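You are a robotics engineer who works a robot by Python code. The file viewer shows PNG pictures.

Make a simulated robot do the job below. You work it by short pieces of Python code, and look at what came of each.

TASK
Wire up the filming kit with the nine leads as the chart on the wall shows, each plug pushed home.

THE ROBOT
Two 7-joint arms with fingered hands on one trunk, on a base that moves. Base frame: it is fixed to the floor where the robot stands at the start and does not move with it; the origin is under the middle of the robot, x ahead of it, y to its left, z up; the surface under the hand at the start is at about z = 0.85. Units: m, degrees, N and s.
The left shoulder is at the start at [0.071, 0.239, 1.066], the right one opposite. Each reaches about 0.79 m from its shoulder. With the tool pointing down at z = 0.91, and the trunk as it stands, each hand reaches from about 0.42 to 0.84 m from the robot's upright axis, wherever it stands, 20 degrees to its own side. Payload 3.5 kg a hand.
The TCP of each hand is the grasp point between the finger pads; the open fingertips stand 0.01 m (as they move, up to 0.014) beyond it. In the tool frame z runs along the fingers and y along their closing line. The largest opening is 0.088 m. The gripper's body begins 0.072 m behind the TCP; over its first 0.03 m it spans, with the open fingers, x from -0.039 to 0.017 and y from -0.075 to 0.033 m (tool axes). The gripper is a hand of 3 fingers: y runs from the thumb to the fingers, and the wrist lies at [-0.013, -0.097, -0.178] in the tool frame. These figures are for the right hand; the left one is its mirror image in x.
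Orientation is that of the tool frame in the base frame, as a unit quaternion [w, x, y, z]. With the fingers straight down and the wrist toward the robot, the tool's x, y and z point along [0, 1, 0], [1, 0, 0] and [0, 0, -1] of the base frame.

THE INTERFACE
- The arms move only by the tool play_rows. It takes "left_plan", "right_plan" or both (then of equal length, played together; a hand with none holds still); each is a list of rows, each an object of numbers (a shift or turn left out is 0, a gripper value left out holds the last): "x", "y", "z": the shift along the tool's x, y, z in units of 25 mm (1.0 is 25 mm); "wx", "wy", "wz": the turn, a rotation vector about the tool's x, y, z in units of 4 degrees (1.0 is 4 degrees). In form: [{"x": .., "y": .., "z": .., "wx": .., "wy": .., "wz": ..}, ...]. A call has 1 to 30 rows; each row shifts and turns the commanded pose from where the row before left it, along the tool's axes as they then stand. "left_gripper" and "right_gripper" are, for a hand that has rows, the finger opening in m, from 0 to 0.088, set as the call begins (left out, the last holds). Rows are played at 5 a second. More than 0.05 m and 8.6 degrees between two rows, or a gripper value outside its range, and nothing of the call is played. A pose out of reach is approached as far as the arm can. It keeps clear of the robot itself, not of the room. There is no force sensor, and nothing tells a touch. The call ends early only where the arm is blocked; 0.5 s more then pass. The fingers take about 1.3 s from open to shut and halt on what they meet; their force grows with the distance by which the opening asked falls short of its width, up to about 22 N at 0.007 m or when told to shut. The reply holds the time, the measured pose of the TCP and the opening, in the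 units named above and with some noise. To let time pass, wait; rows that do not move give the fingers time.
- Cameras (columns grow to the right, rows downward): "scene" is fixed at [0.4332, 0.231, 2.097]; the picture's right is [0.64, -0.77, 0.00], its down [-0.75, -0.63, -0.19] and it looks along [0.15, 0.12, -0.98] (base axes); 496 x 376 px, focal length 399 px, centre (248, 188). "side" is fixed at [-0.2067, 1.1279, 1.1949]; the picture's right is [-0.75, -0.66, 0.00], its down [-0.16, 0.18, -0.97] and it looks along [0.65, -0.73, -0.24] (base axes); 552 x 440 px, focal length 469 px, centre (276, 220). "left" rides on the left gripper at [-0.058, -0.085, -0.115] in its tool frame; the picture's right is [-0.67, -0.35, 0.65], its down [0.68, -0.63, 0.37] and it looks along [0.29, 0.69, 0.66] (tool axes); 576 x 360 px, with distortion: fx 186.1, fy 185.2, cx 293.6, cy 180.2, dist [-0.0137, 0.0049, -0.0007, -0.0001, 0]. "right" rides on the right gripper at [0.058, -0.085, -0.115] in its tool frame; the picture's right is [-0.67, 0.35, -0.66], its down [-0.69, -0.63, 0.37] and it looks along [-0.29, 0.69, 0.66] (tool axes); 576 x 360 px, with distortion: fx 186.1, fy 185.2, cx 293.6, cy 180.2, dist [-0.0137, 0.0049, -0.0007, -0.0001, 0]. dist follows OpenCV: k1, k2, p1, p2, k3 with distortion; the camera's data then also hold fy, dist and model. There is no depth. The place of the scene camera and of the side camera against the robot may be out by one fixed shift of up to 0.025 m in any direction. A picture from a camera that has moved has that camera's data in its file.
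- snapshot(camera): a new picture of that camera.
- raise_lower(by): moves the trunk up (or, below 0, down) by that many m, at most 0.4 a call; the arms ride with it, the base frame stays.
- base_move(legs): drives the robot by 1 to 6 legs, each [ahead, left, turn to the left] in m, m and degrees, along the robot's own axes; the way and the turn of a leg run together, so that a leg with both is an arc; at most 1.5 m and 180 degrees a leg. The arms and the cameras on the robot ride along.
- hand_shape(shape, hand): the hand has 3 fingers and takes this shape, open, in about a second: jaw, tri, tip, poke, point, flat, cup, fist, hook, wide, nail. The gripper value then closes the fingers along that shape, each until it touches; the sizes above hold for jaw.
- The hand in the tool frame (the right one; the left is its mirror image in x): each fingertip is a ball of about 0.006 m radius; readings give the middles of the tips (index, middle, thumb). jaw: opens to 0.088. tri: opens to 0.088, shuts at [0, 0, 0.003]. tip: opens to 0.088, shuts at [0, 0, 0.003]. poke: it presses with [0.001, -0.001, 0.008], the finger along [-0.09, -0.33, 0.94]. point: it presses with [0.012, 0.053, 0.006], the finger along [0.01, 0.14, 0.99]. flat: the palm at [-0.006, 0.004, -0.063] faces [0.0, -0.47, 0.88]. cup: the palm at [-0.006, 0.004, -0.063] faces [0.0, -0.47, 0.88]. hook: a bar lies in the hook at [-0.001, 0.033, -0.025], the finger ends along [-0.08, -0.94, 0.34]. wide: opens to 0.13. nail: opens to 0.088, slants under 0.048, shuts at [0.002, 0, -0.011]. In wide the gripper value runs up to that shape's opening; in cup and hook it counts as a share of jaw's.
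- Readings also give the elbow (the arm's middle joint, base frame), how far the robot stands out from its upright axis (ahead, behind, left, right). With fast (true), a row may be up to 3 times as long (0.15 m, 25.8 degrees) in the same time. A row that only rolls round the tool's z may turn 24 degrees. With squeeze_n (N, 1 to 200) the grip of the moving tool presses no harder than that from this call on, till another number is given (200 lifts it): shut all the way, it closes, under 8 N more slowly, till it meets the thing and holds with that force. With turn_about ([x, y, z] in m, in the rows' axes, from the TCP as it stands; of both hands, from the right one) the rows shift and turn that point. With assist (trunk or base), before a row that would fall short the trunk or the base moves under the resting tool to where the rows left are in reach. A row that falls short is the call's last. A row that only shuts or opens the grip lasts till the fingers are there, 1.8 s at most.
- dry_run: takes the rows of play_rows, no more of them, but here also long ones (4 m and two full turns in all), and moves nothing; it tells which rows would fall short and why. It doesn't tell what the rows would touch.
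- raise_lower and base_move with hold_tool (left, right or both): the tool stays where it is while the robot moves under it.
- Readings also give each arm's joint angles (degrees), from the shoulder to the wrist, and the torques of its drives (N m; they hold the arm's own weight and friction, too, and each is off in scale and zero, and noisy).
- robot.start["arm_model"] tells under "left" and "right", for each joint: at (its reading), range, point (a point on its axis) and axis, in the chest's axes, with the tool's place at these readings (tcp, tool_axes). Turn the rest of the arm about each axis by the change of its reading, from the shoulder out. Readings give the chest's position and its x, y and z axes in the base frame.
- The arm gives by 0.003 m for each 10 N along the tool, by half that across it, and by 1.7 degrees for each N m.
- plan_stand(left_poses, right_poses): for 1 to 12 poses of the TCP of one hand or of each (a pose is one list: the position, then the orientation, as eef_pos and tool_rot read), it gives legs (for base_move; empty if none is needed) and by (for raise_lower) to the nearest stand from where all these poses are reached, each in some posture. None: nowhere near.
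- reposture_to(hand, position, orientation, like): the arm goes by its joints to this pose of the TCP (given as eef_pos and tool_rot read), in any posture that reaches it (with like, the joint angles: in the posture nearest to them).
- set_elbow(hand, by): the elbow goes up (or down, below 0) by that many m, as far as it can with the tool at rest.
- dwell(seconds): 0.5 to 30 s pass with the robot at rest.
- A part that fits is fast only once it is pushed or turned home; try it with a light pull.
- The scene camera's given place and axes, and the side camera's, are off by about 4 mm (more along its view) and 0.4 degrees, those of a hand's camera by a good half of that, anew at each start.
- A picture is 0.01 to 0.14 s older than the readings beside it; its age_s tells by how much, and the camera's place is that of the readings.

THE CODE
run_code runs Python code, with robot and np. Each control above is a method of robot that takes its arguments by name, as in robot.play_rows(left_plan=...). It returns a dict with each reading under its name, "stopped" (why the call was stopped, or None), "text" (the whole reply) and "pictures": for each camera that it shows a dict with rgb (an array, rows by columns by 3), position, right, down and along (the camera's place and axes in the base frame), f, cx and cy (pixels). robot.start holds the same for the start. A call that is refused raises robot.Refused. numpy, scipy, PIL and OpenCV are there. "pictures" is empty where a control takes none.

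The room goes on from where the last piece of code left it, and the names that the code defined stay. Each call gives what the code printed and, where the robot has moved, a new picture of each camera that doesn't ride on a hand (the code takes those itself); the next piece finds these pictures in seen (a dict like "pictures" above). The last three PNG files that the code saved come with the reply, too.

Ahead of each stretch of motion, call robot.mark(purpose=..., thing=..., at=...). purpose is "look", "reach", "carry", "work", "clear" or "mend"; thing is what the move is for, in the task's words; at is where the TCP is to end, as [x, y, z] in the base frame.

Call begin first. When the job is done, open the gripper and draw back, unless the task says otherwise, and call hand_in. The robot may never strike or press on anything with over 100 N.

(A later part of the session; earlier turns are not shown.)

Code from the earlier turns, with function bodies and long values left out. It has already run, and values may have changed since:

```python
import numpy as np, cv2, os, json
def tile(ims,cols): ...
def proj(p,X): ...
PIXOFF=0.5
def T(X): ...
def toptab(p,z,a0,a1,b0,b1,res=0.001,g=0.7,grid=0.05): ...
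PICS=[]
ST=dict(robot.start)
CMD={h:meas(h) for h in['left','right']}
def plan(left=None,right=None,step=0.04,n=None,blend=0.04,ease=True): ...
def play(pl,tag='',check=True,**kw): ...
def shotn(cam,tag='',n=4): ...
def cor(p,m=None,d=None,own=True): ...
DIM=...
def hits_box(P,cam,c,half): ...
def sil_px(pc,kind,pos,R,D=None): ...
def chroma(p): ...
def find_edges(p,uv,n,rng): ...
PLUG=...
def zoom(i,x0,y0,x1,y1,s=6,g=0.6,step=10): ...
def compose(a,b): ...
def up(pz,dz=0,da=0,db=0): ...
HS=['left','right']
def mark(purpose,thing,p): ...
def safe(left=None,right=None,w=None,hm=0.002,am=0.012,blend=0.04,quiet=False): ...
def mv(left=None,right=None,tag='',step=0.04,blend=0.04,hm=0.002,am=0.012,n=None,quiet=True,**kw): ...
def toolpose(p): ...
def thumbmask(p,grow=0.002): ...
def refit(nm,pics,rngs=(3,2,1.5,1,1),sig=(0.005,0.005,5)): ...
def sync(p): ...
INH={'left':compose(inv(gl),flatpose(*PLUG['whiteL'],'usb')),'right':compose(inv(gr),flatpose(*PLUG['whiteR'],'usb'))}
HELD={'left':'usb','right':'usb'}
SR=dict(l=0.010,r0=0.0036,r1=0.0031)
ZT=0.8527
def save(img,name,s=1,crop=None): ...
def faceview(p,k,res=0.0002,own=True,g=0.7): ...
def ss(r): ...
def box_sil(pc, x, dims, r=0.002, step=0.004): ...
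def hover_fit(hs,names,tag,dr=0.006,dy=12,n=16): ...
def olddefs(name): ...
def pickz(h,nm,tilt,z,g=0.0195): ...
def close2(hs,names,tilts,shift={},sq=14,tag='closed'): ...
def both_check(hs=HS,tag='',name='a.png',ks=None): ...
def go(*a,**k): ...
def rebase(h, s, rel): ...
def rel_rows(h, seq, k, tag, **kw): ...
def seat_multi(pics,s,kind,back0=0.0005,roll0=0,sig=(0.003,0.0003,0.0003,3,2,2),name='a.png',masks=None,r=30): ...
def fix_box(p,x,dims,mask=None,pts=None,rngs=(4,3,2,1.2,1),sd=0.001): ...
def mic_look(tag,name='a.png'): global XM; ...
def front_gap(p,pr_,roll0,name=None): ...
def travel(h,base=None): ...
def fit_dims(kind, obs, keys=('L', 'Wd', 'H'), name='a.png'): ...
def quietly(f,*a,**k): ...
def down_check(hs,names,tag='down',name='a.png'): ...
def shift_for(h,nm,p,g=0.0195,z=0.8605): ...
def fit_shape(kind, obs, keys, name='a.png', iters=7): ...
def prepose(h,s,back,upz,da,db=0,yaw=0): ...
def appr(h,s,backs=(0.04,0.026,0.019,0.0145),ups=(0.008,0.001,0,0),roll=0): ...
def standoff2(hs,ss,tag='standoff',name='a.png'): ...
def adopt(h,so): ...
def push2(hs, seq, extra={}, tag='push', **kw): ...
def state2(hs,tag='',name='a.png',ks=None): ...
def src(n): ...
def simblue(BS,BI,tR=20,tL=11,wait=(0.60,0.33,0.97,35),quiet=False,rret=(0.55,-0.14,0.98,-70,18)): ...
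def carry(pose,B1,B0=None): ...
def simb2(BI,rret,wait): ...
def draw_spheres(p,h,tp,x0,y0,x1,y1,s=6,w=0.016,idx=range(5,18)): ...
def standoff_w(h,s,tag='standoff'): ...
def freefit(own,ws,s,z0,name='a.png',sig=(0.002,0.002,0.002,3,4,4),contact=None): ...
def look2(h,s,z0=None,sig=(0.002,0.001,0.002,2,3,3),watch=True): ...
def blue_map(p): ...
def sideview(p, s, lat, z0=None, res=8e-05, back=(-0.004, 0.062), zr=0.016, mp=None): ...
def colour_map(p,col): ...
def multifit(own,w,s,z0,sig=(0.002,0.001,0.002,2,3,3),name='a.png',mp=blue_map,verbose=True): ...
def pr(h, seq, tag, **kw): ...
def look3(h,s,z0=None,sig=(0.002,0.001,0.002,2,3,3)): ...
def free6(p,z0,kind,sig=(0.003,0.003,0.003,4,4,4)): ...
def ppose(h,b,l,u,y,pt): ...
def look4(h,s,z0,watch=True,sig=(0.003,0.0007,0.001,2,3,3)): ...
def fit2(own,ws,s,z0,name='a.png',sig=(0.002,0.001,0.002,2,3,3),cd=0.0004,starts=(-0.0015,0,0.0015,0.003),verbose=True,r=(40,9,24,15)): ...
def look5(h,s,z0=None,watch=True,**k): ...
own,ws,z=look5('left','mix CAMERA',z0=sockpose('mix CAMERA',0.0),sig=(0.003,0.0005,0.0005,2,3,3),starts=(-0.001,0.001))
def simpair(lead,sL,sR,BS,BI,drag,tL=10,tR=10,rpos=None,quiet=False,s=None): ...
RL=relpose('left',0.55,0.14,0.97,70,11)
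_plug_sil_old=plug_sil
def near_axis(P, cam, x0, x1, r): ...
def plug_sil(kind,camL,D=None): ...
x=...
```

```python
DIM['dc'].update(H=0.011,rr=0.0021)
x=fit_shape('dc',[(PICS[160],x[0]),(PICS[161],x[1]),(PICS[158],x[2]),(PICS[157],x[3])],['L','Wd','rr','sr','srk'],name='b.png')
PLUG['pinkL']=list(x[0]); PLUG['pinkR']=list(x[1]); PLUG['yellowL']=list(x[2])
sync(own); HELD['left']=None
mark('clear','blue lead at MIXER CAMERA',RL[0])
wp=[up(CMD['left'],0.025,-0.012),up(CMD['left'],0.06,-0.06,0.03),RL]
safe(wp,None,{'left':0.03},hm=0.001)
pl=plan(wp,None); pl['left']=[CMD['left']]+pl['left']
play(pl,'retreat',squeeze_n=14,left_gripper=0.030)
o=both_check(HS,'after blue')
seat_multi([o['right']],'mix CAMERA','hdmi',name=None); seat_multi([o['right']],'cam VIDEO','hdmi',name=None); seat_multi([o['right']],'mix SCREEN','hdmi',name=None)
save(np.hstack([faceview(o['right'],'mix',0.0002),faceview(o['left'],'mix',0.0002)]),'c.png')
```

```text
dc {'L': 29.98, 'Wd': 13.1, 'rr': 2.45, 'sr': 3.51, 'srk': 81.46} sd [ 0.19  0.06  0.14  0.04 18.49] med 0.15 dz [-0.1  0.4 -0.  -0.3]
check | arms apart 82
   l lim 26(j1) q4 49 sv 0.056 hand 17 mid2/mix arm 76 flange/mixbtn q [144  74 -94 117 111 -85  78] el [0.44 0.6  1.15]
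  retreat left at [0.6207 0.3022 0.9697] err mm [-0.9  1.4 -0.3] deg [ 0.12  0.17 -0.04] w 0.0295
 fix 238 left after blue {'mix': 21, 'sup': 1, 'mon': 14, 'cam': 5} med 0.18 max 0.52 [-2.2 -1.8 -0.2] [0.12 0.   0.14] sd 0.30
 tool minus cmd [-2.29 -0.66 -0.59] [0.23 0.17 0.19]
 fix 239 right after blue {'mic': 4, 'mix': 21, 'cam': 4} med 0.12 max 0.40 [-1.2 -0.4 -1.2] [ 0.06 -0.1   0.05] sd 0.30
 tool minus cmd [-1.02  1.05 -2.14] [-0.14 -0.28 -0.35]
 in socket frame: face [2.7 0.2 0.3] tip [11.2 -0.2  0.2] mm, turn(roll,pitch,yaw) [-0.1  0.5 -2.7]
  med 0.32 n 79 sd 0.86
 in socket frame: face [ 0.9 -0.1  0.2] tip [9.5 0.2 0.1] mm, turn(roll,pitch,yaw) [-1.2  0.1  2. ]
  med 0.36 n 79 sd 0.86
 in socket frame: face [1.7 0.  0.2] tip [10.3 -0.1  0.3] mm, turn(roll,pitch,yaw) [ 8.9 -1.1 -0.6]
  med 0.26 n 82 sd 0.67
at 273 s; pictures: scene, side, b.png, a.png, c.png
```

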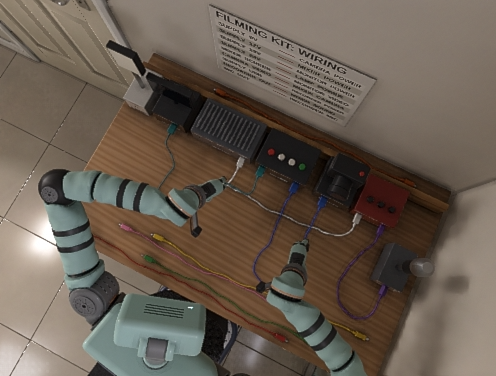

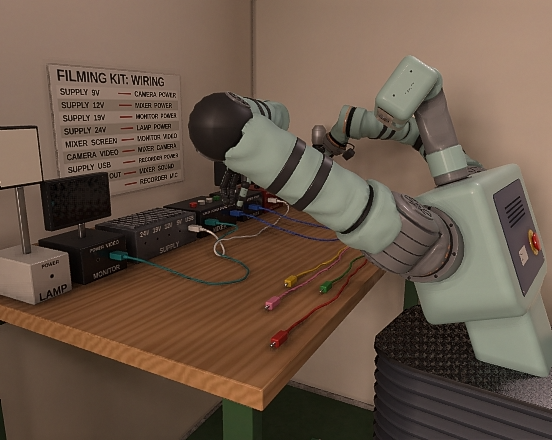

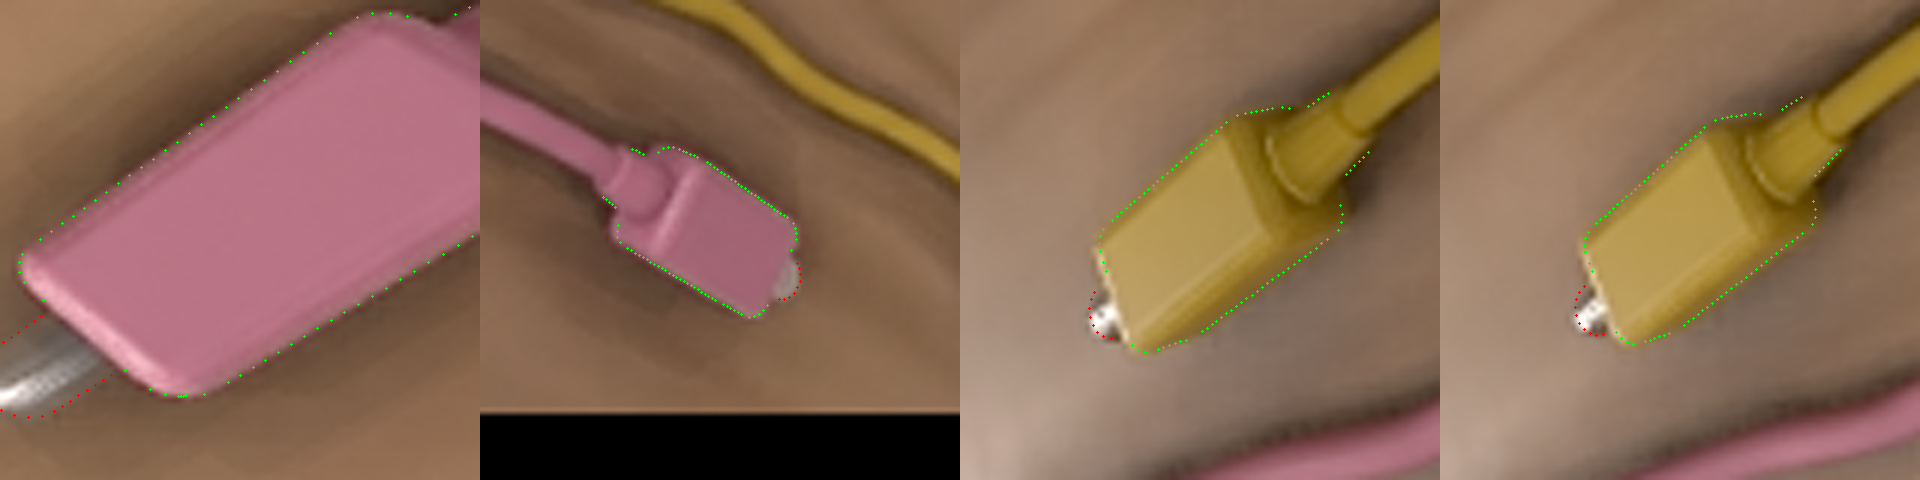

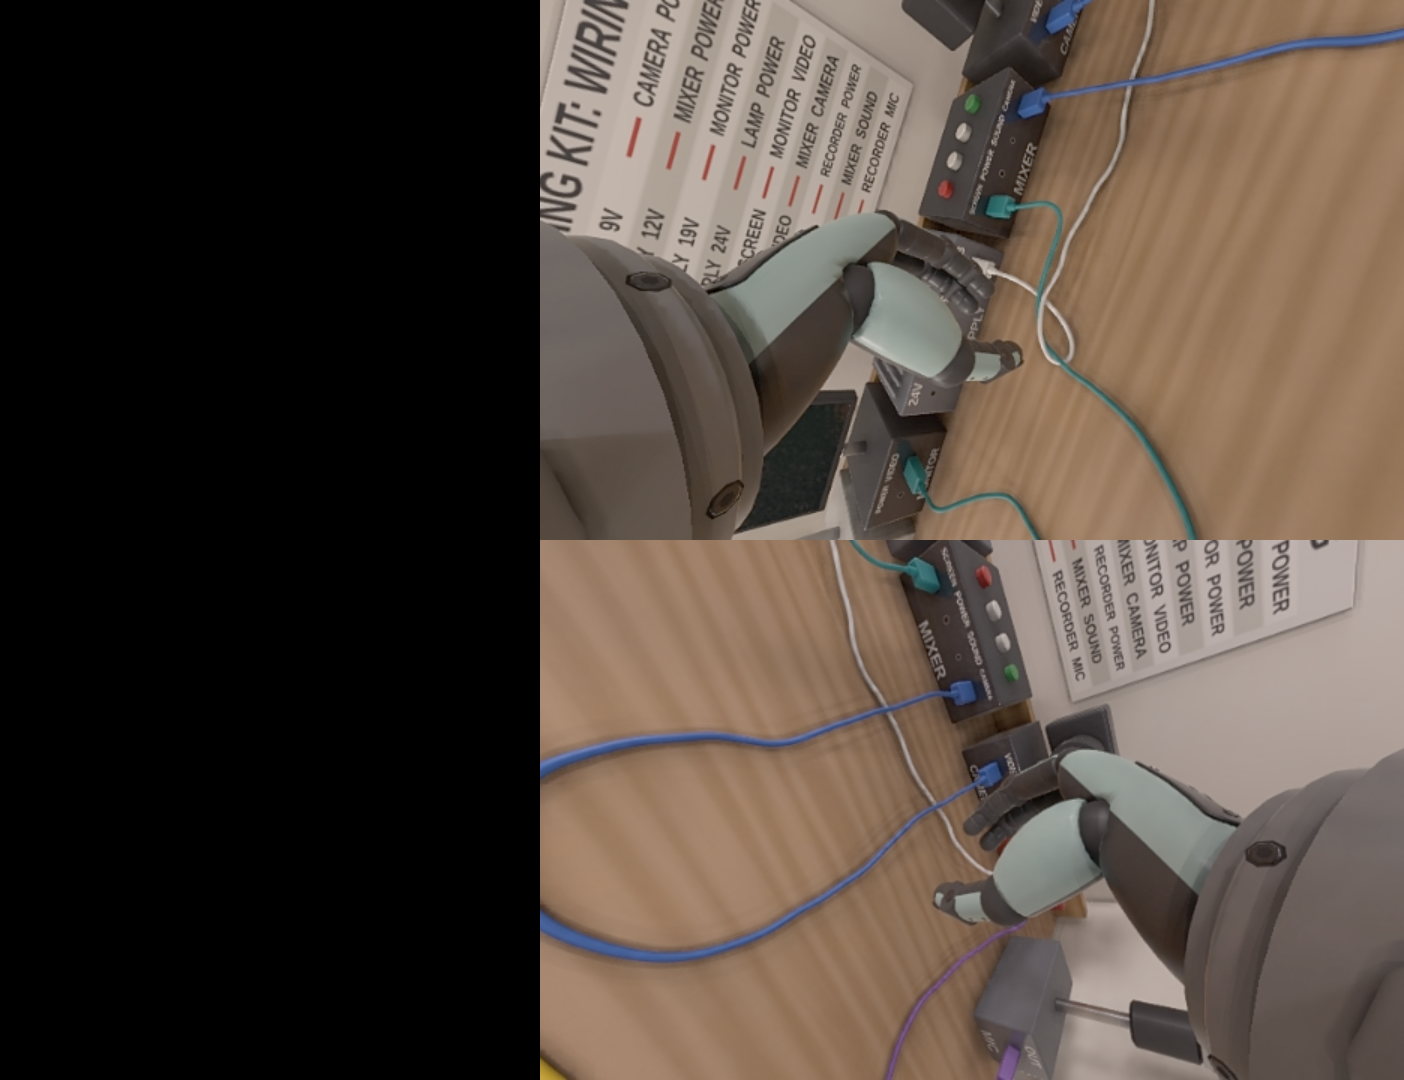

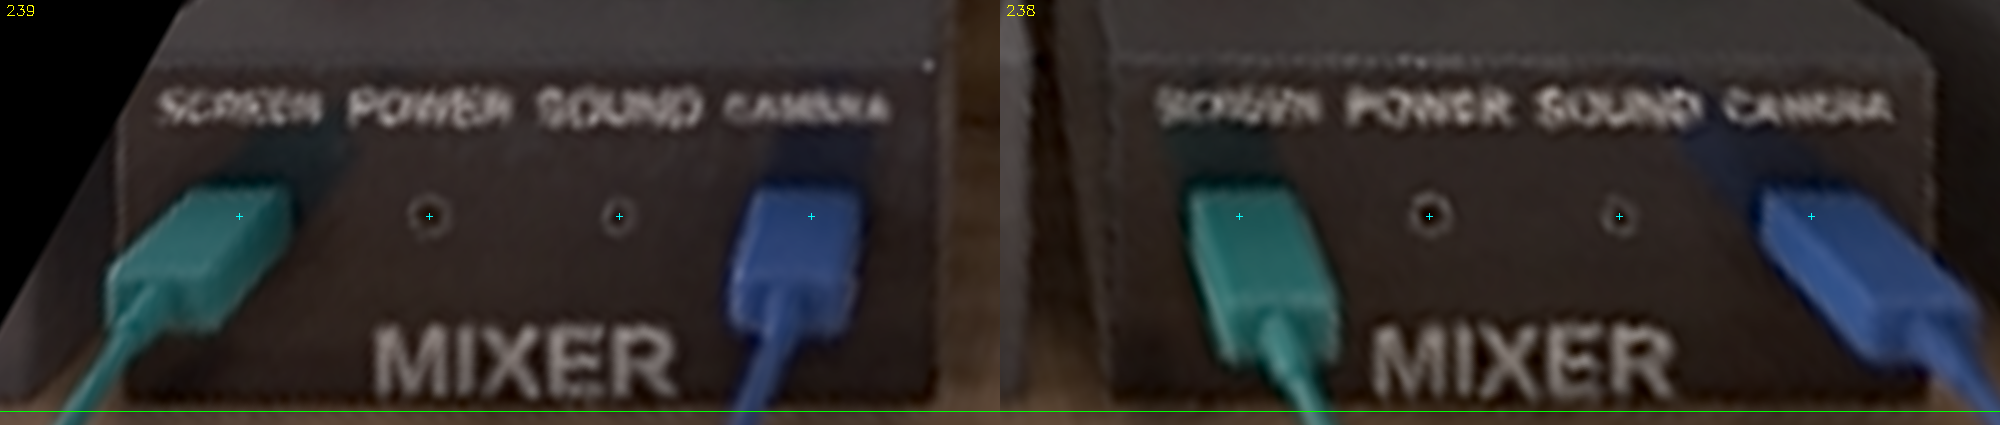

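```python
YS=(-0.095,0.27,0); tL=tR=11
hl=pickz('left','yellowL',tL,0.875,g=0.0205)
mark('reach','yellow lead (SUPPLY 12V - MIXER POWER), left plug',pickz('left','yellowL',tL,0.861)[0])
go(*YS)
mv([up(hl,0.03),hl],None,'hover',left_gripper=0.022)
o=hover_fit(['left'],['yellowL'],'hover yellowL')
sc=shotn('scene','',4); save(np.vstack([toptab(sc,ZT+0.003,0.3,0.6,-0.37,0.73,0.001),np.pad(toptab(cor(o['left']),ZT+0.003,0.38,0.48,0.25,0.47,0.0002,grid=0.02),((0,0),(0,0),(0,0)))[:,:1100]]),'b.png')
```

```text
legs [[-0.154, 0.015, 8.5]]
  hover left at [0.4398 0.3963 0.8738] err mm [ 4.9 -1.1 -1.2] deg [ 0.14  0.12 -0.12] w 0.0212
 fix 240 left hover yellowL {'sup': 25, 'mon': 4} med 0.08 max 0.29 [-0.1 -2.1 -0.1] [ 0.03 -0.01  0.02] sd 0.48
 tool minus cmd [ 3.52 -1.92 -1.41] [ 0.11  0.08 -0.13]
yellowL search [ 0.4333  0.4185 90.2255] -> [ 0.435   0.4182 85.8814] 0.372
yellowL [ 0.435   0.4182 85.8814] -> [ 0.4349  0.4183 86.2285] med 0.27 57
at 277 s; pictures: scene, side, a.png, b.png
```

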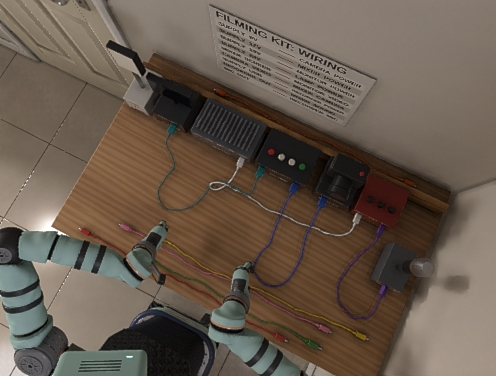

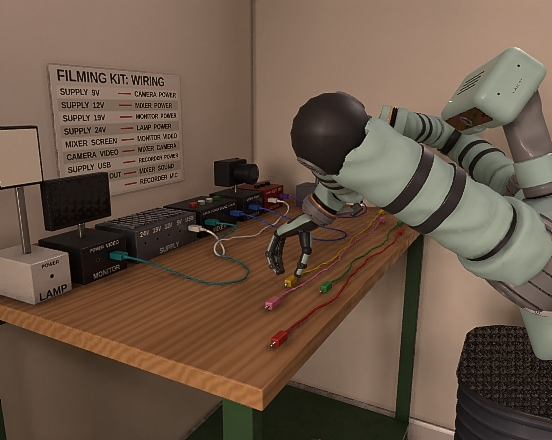

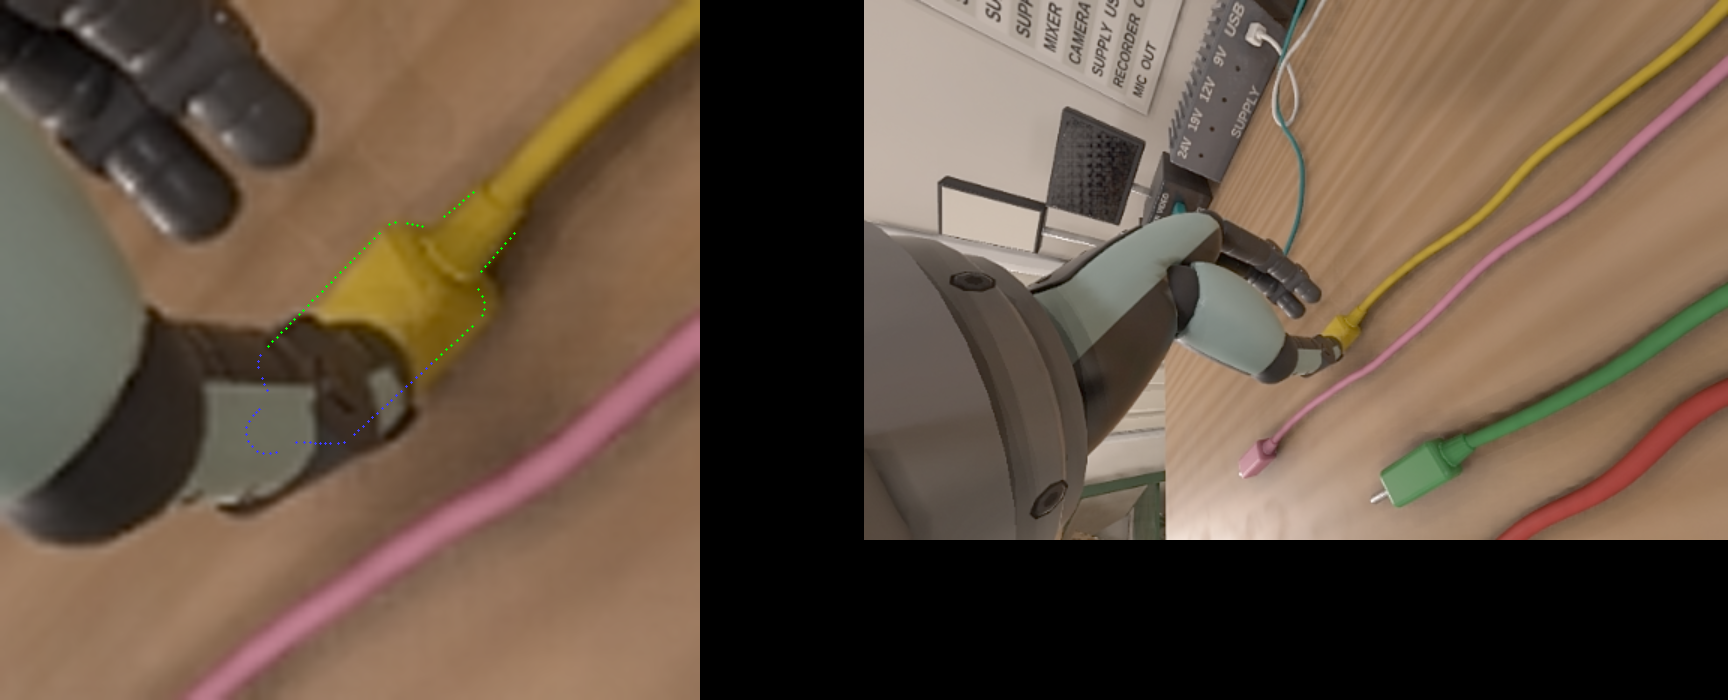

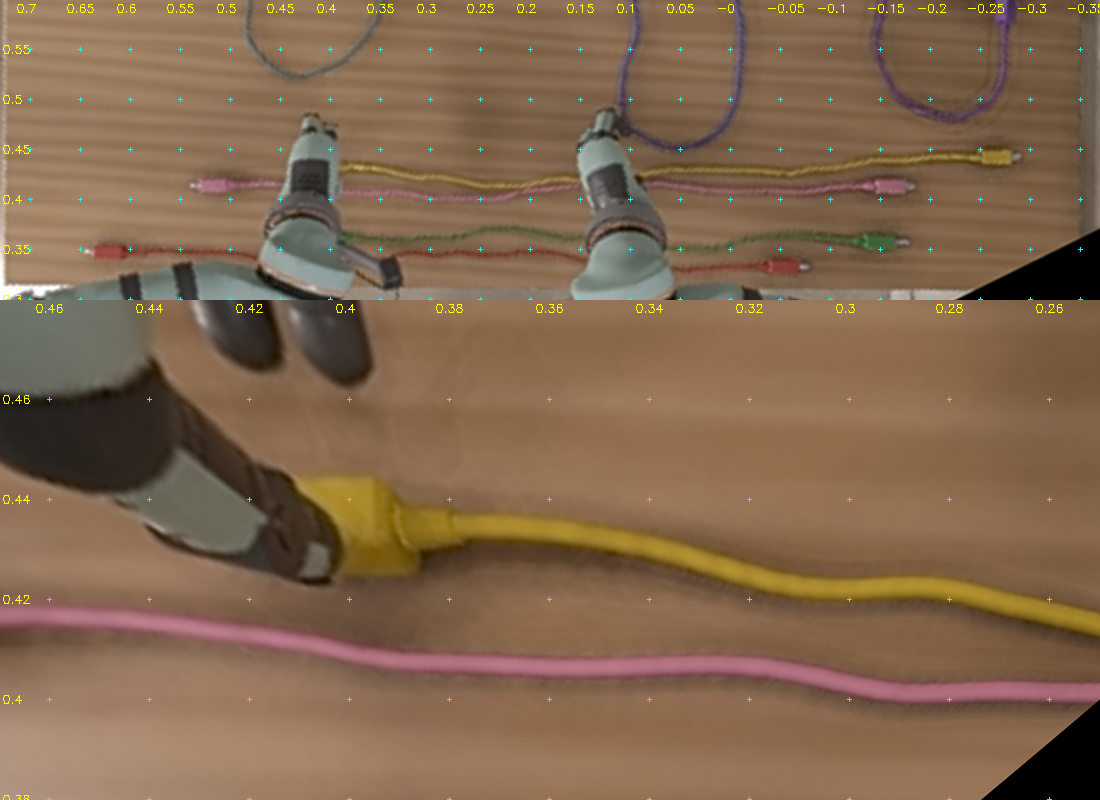

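```python
_thumbmask_old=thumbmask
def thumbmask(p,grow=0.002):
    h=p['cam']; pc=cor(p); tp=toolpose(p); m=np.zeros((360,576),np.uint8); tt=np.array(p['st'][h+'_fingertips'][2]); g=-tt[1]; tt=np.array([0,tt[1],0.003])
    ch=[(tt,0.0064),(np.array([0,-g-0.002,-0.004]),0.0075),(np.array([0,-g-0.007,-0.013]),0.0088),(np.array([0,-0.5*g-0.026,-0.034]),0.0105),(np.array([0,-0.036,-0.056]),0.015)]
    for (a,ra),(b,rb) in zip(ch,ch[1:]):
        for t in np.linspace(0,1,8):
            X=tp[0]+tp[1]@(a+(b-a)*t); q=proj(pc,X)[0]; rad=(ra+(rb-ra)*t+grow)/((X-pc['position'])@pc['along'])*pc['f']; cv2.circle(m,(int(round(q[0]*4-2)),int(round(q[1]*4-2))),int(round(rad*4)),1,-1,shift=2)
    return m
def showmask(p,x0,y0,x1,y1,s=8):
    im=zoom(p,x0,y0,x1,y1,s); m=cv2.resize(thumbmask(p,0.001)[y0:y1,x0:x1],None,fx=s,fy=s,interpolation=cv2.INTER_NEAREST); cs,_=cv2.findContours(m,cv2.RETR_LIST,cv2.CHAIN_APPROX_NONE); cv2.drawContours(im,cs,-1,(255,0,0),1); return im
save(tile([showmask(o['left'],255,195,335,265),showmask(PICS[235],255,195,335,265),showmask(PICS[218],250,195,330,265),showmask(PICS[195],250,195,330,265)],2),'b.png')
PLUG['yellowL']=[0.4333,0.4185,90.2]; PLUG['greenL']=[0.362,0.410,90]
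refit('yellowL',[o['left']],(2,1.5,1,1),(0.003,0.003,2))
x=fit_shape('dc',[(PICS[160],PLUG['pinkL']),(PICS[161],PLUG['pinkR']),(PICS[158],PLUG['yellowL']),(o['left'],PLUG['yellowL'])],['L','Wd','H','rr','sr','srk']); print(x)
```

```text
yellowL [ 0.4333  0.4185 90.2   ] -> [ 0.4339  0.4182 88.2908] med 0.16 49
dc {'L': 30.0, 'Wd': 13.06, 'H': 11.77, 'rr': 2.56, 'sr': 3.45, 'srk': 103.87} sd [ 0.2   0.07  0.28  0.17  0.04 17.17] med 0.13 dz [-0.3  0.4 -0.2 -0. ]
[[  0.4168   0.5223  90.1091]
 [  0.4148  -0.1745 -90.1189]
 [  0.4333   0.4182  89.8421]
 [  0.4336   0.4181  88.442 ]]
at 277 s; pictures: b.png, a.png
```

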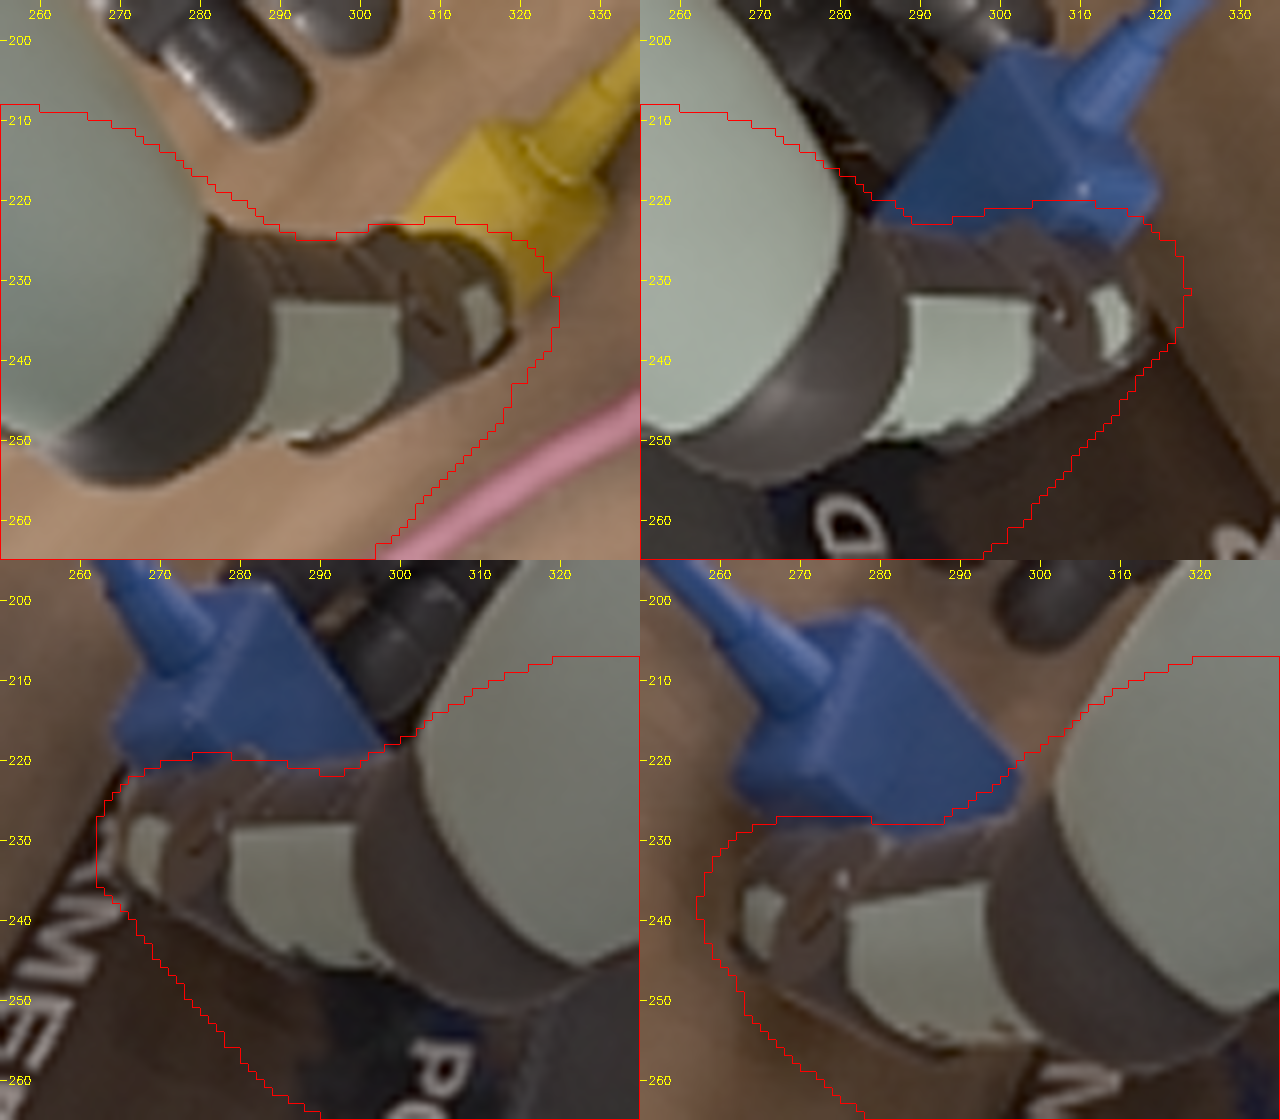

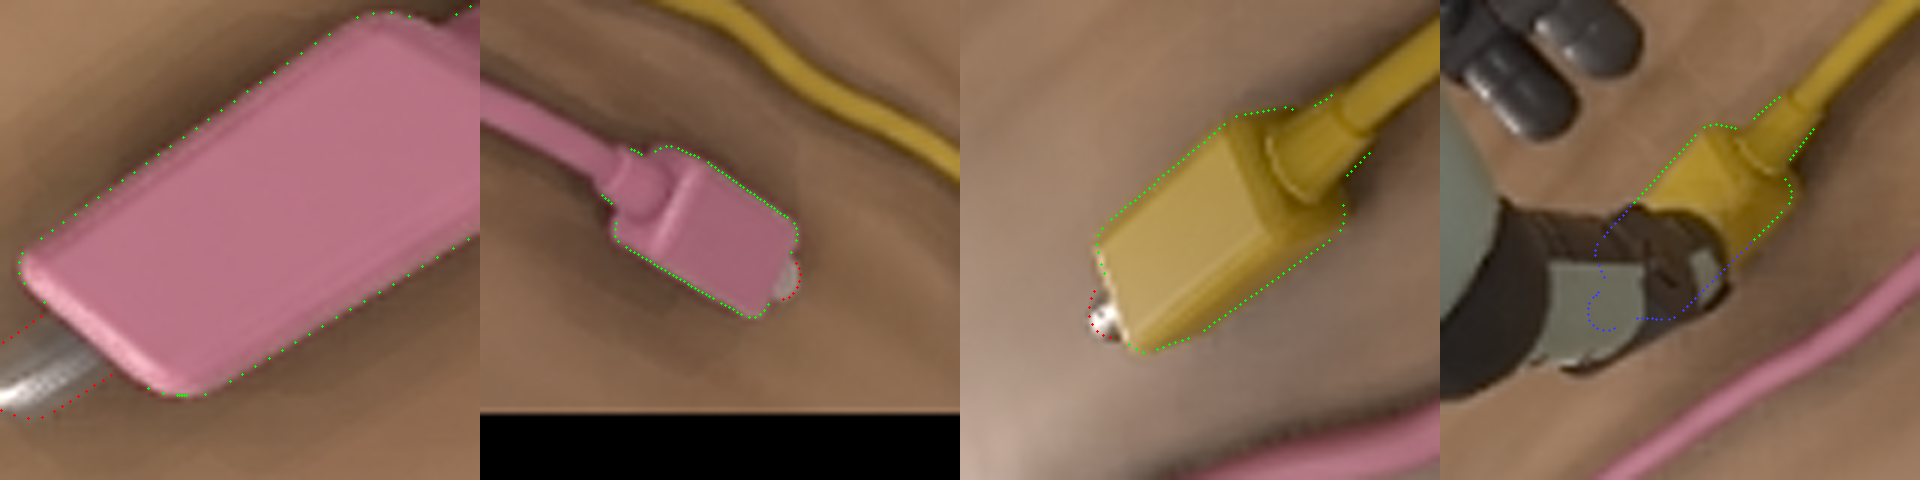

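```python
PLUG['yellowL']=[0.4335,0.4182,89.5]
def hsync(p,f=0.6):
    h=p['cam']; tp=toolpose(p); CMD[h]=(CMD[h][0]+f*(tp[0]-CMD[h][0]),tp[1])
hsync(o['left'],0.7)
mv([pickz('left','yellowL',tL,0.8625,g=0.0205)],None,'down',step=0.008,hm=-0.01)
d=down_check(['left'],['yellowL']); print(T(shift_for('left','yellowL',d['left'],g=0.0205,z=0.861))*1000)
```

```text
down left at [0.4362 0.3979 0.8631] err mm [1.3 0.8 0.6] deg [-0.23 -0.1   0.01] w 0.0212
 fix 242 left down {'sup': 25, 'mon': 4} med 0.07 max 0.25 [-0.3 -0.3  0.1] [-0.08 -0.04  0.12] sd 0.44
 tool minus cmd [ 0.51 -0.22 -0.12] [-0.15 -0.17  0.05]
yellowL [ 0.4335  0.4182 89.5   ] -> [ 0.4338  0.4181 88.5152] med 0.24 51
   left tips [[-25.0, -19.3, -0.9], [-10.9, -19.0, 1.1], [-20.5, 16.7, 1.4]] tcp z 0.8624
[-1.2559  0.1066 -1.3815]
at 277 s; pictures: scene, side, a.png
```

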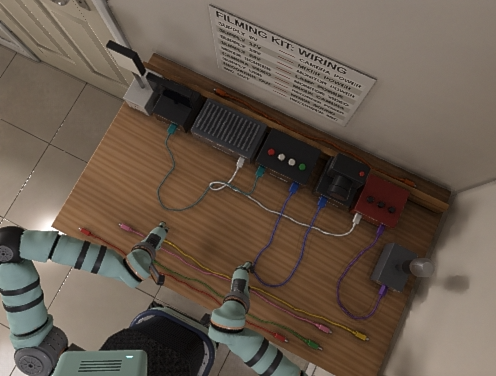

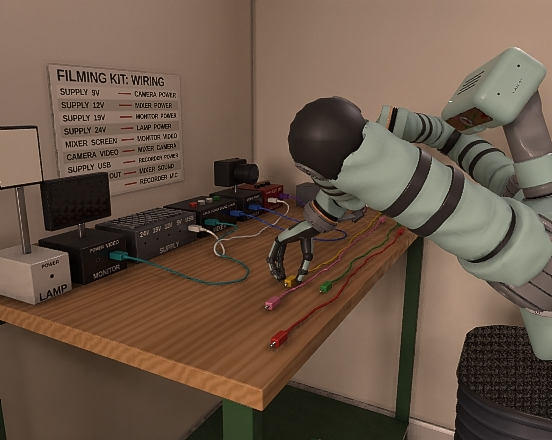

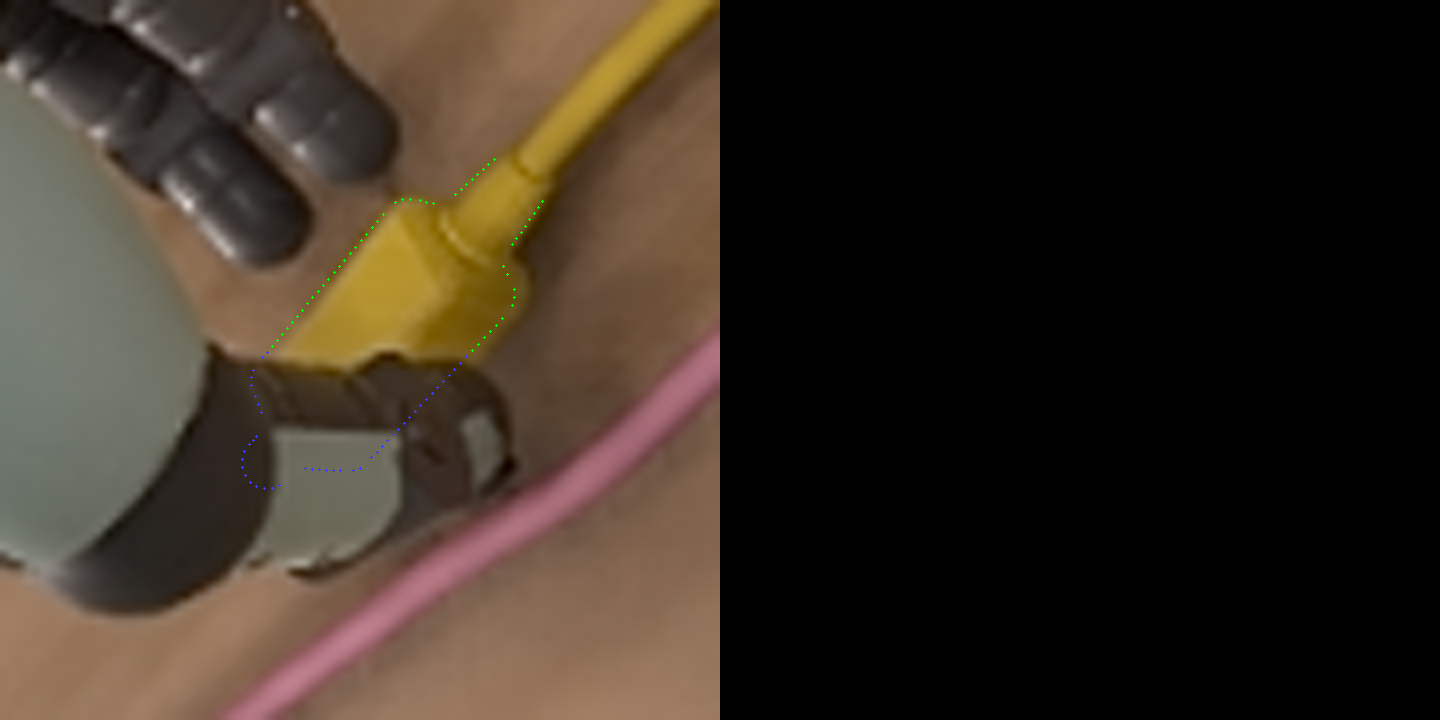

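```python
c=close2(['left'],['yellowL'],[tL],{'left':shift_for('left','yellowL',d['left'],g=0.0205,z=0.861)},sq=12)
print(ST['left_fingertips'])
```

```text
close left at [0.4346 0.3982 0.8621] err mm [1. 1. 1.] deg [-0.21  0.06  0.03] w 0.0077
 joint left in hand [ 0.0188 -0.001   0.0047] rot [-0.   0.7 -0.1] cams differ [0. 0. 0.] med 0.23 50 sd [0.47 0.55 0.67] [1.9 1.5 1.2] tips [[-23.2, -9.5, -3.4], [-10.1, -10.5, -0.2], [-18.8, 11.1, -1.6]]
  plug z over table 7.9, tool-cmd [0.1 0.4 0.6]
[[-0.0046, 0.0085, 0.0033], [0.0089, 0.0095, 0.0029], [0.0001, -0.0121, 0.0025]]
at 279 s; pictures: scene, side, b.png
```

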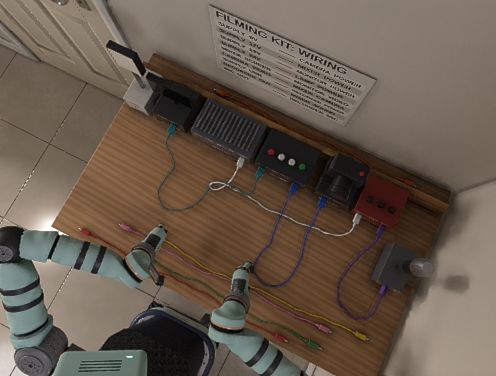

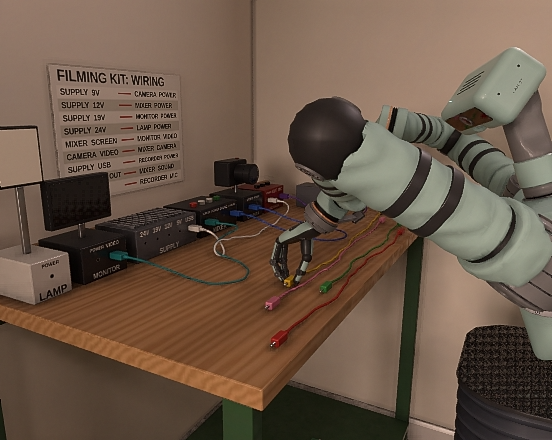

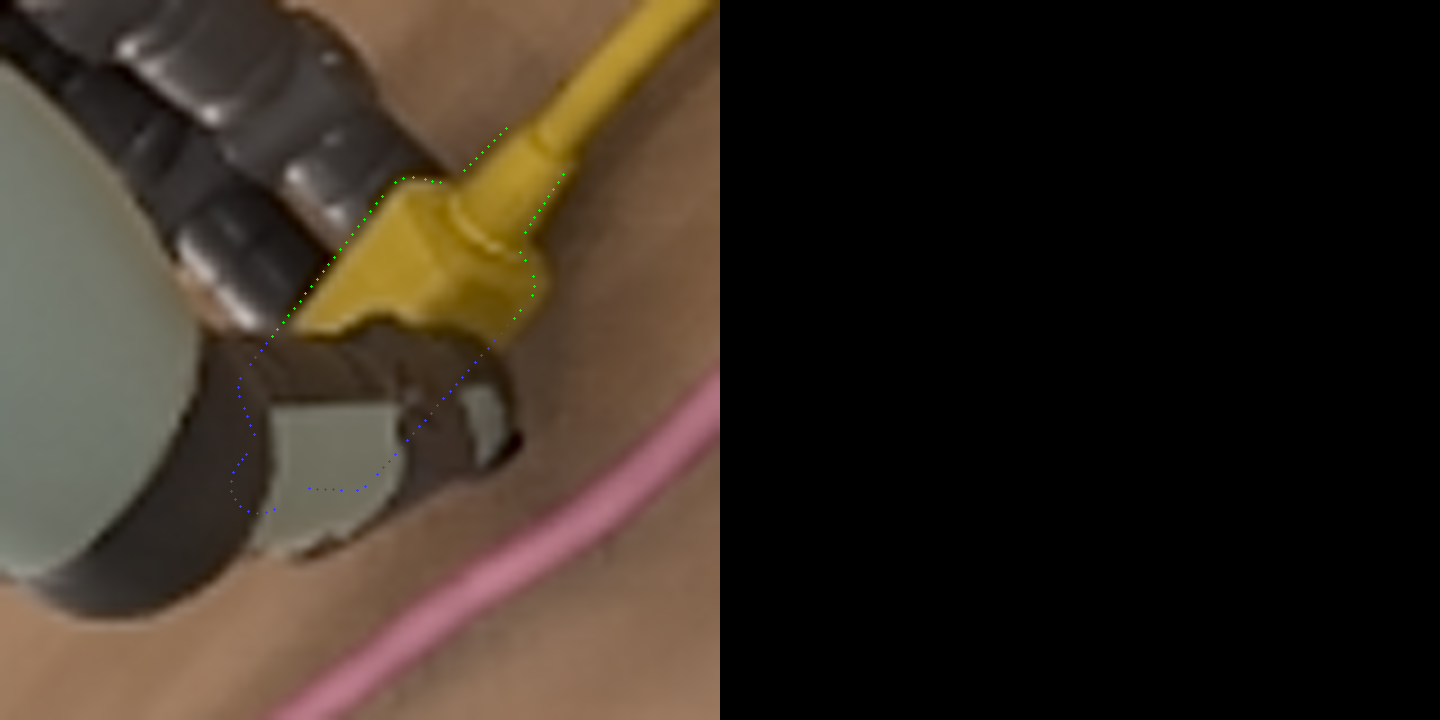

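```python
src('chroma'); src('crop'); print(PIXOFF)
p=c['left']; zo=compose(toolpose(p),INH['left']); P,uv,n,it=sil_px(cor(p),'dc',*zo); off,g=find_edges(p,uv,n,2)
x0,y0,x1,y1=285,190,335,235; s=16
ims=[zoom(p,x0,y0,x1,y1,s,0.7)]
ch=chroma(p)
for k in(2,3):
    a=ch[y0:y1,x0:x1,k]; a=(a-a.min())/(a.max()-a.min())*255; ims.append(np.repeat(cv2.resize(a,None,fx=s,fy=s,interpolation=cv2.INTER_CUBIC)[...,None],3,2).clip(0,255).astype(np.uint8).copy())
for im in ims:
    for q,nn,o_ in zip(uv,n,off):
        cv2.circle(im,tuple(((q-[x0,y0])*s).astype(int)),2,(0,255,0),-1); cv2.circle(im,tuple(((q+nn*o_-[x0,y0])*s).astype(int)),2,(255,0,0),-1)
save(tile(ims,2),'a.png')
```

```text
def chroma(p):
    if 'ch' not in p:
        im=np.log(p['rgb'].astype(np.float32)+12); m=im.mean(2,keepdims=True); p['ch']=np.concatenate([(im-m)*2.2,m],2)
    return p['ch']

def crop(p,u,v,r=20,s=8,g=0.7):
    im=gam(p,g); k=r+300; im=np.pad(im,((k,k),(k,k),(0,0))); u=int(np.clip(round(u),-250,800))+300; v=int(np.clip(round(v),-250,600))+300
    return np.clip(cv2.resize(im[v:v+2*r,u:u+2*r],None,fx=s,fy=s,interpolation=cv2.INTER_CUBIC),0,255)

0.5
at 279 s; pictures: a.png
```

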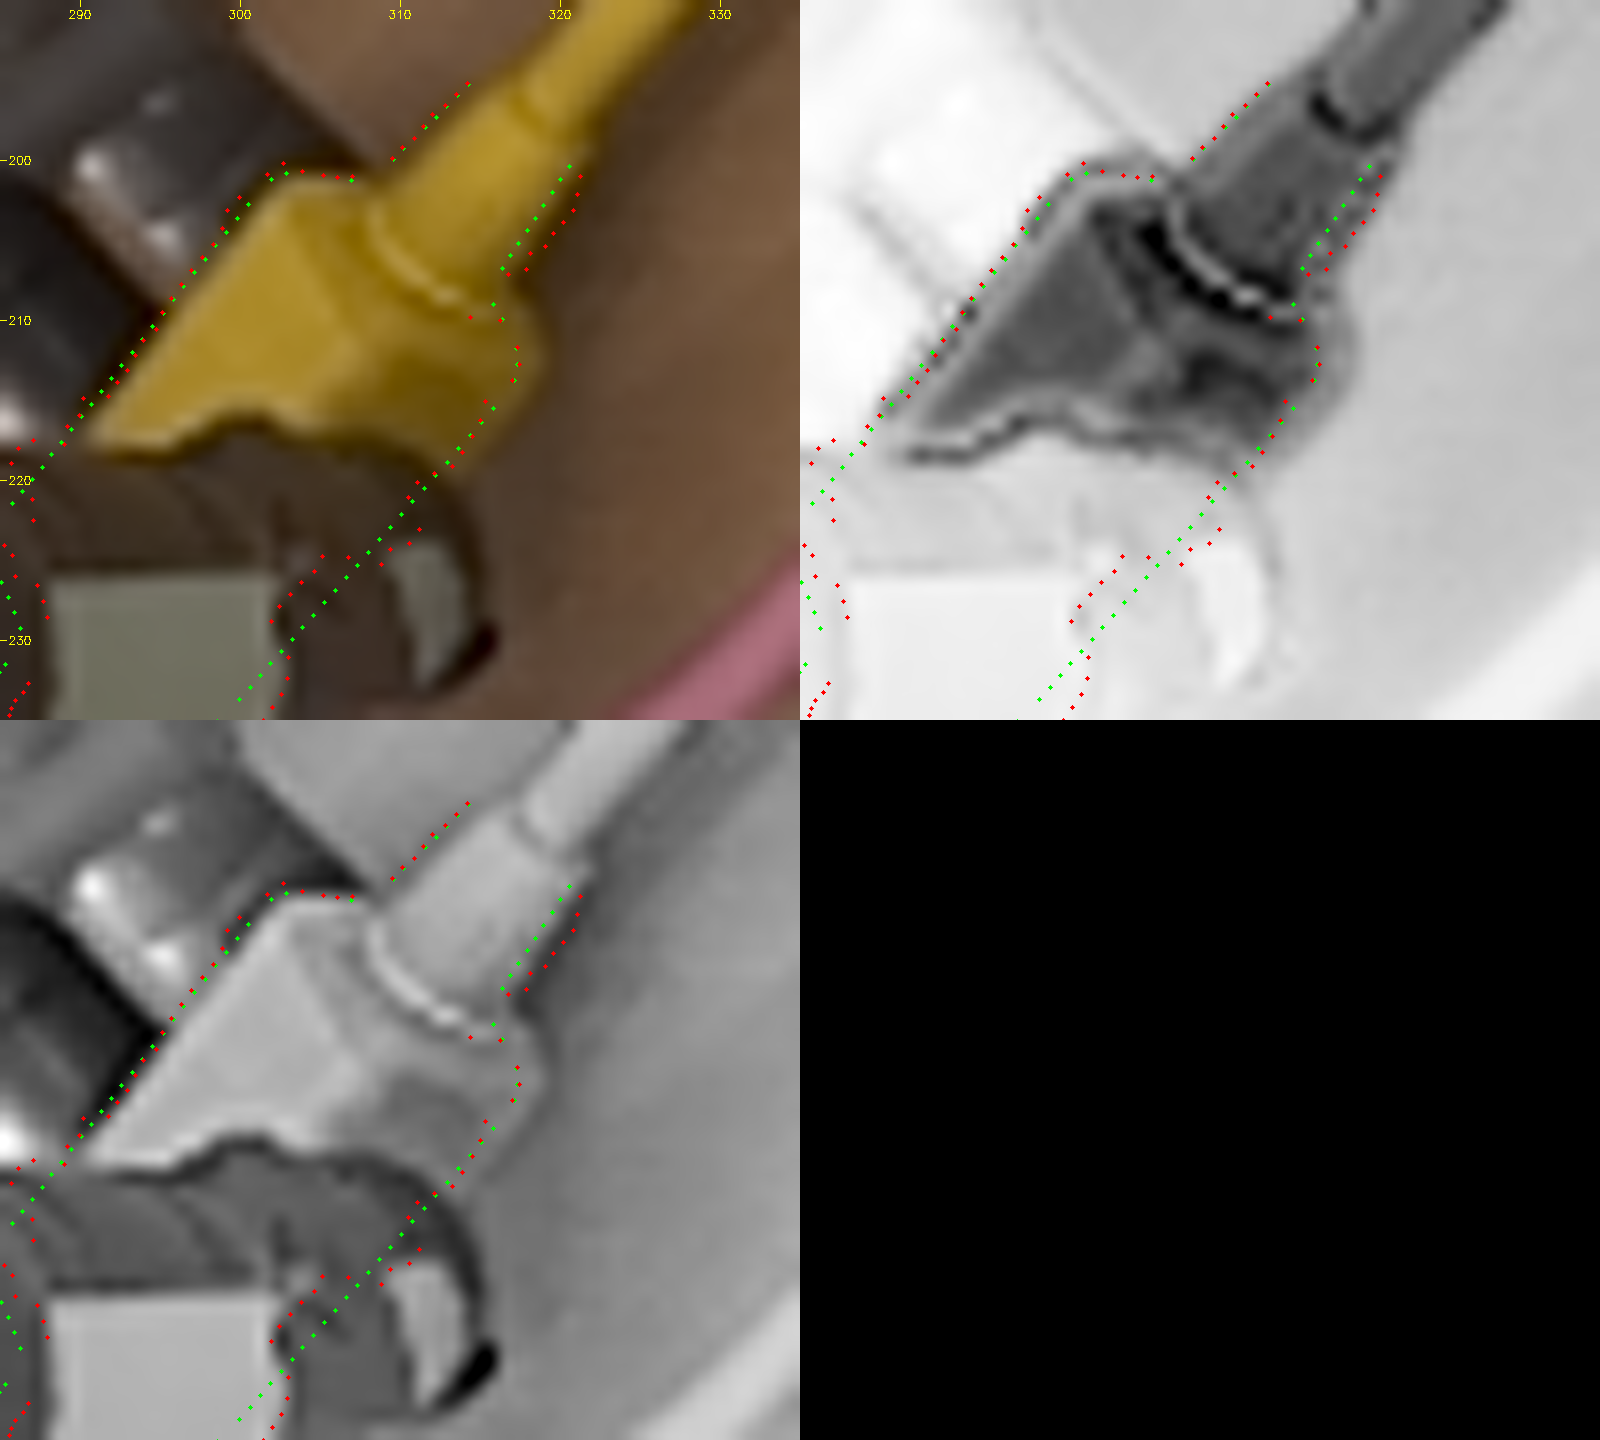

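```python
_chroma_old=chroma
def chroma(p):
    if 'ch2' not in p:
        r=p['rgb'].astype(np.float32); Y=r@np.array([0.299,0.587,0.114],np.float32); nb=cv2.GaussianBlur(Y,(0,0),7)+15
        p['ch2']=np.stack([Y*1.2,(r[...,2]-Y)*1.3,(r[...,0]-Y)*1.3,0*Y],2)/nb[...,None]
    return p['ch2']
DIM['dc'].update(H=0.011,rr=0.002)
x=fit_shape('dc',[(PICS[160],PLUG['pinkL']),(PICS[161],PLUG['pinkR']),(PICS[158],PLUG['yellowL']),(o['left'],PLUG['yellowL']),(d['left'],PLUG['yellowL'])],['L','Wd','H','rr','sr','srk','tl']); print(x)
Dh=dict(DIM['hdmi'])
x2=fit_shape('hdmi',[(PICS[157],[0.4882,0.3915,90]),(PICS[158],[0.4885,0.3918,90]),(PICS[161],[0.4814,-0.0873,-90.1]),(PICS[163],[0.4817,-0.0868,-90.2]),(PICS[172],[0.737,0.003,-5.8]),(PICS[195],[0.7395,0.0026,3.4])],['L','Wd','H','rr','sr','srk','tl'],name='b.png'); print(x2)
```

```text
dc {'L': 29.65, 'Wd': 12.8, 'H': 12.34, 'rr': 2.32, 'sr': 3.28, 'srk': 135.92, 'tl': 9.19} sd [ 0.23  0.07  0.27  0.2   0.04 15.56  0.19] med 0.10 dz [-0.2  0.3 -0.1 -0.1 -0.1]
[[  0.4168   0.5222  90.0973]
 [  0.4148  -0.1738 -90.1455]
 [  0.4328   0.4177  90.9787]
 [  0.4318   0.4168  90.9313]
 [  0.4318   0.4167  90.8257]]
hdmi {'L': 29.74, 'Wd': 20.98, 'H': 11.49, 'rr': 2.52, 'sr': 3.18, 'srk': 108.25, 'tl': 8.45} sd [ 0.41  0.31  0.35  0.54  0.07 28.8   0.35] med 0.06 dz [-0.1 -0.1 -0.  -0.   0.2  0.1]
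[[  0.4881   0.3912  90.3471]
 [  0.4882   0.3916  90.3441]
 [  0.4812  -0.0871 -90.1764]
 [  0.4812  -0.087  -90.7826]
 [  0.7365   0.0027  -5.3406]
 [  0.739    0.0026   4.1122]]
at 279 s; pictures: a.png, b.png
```

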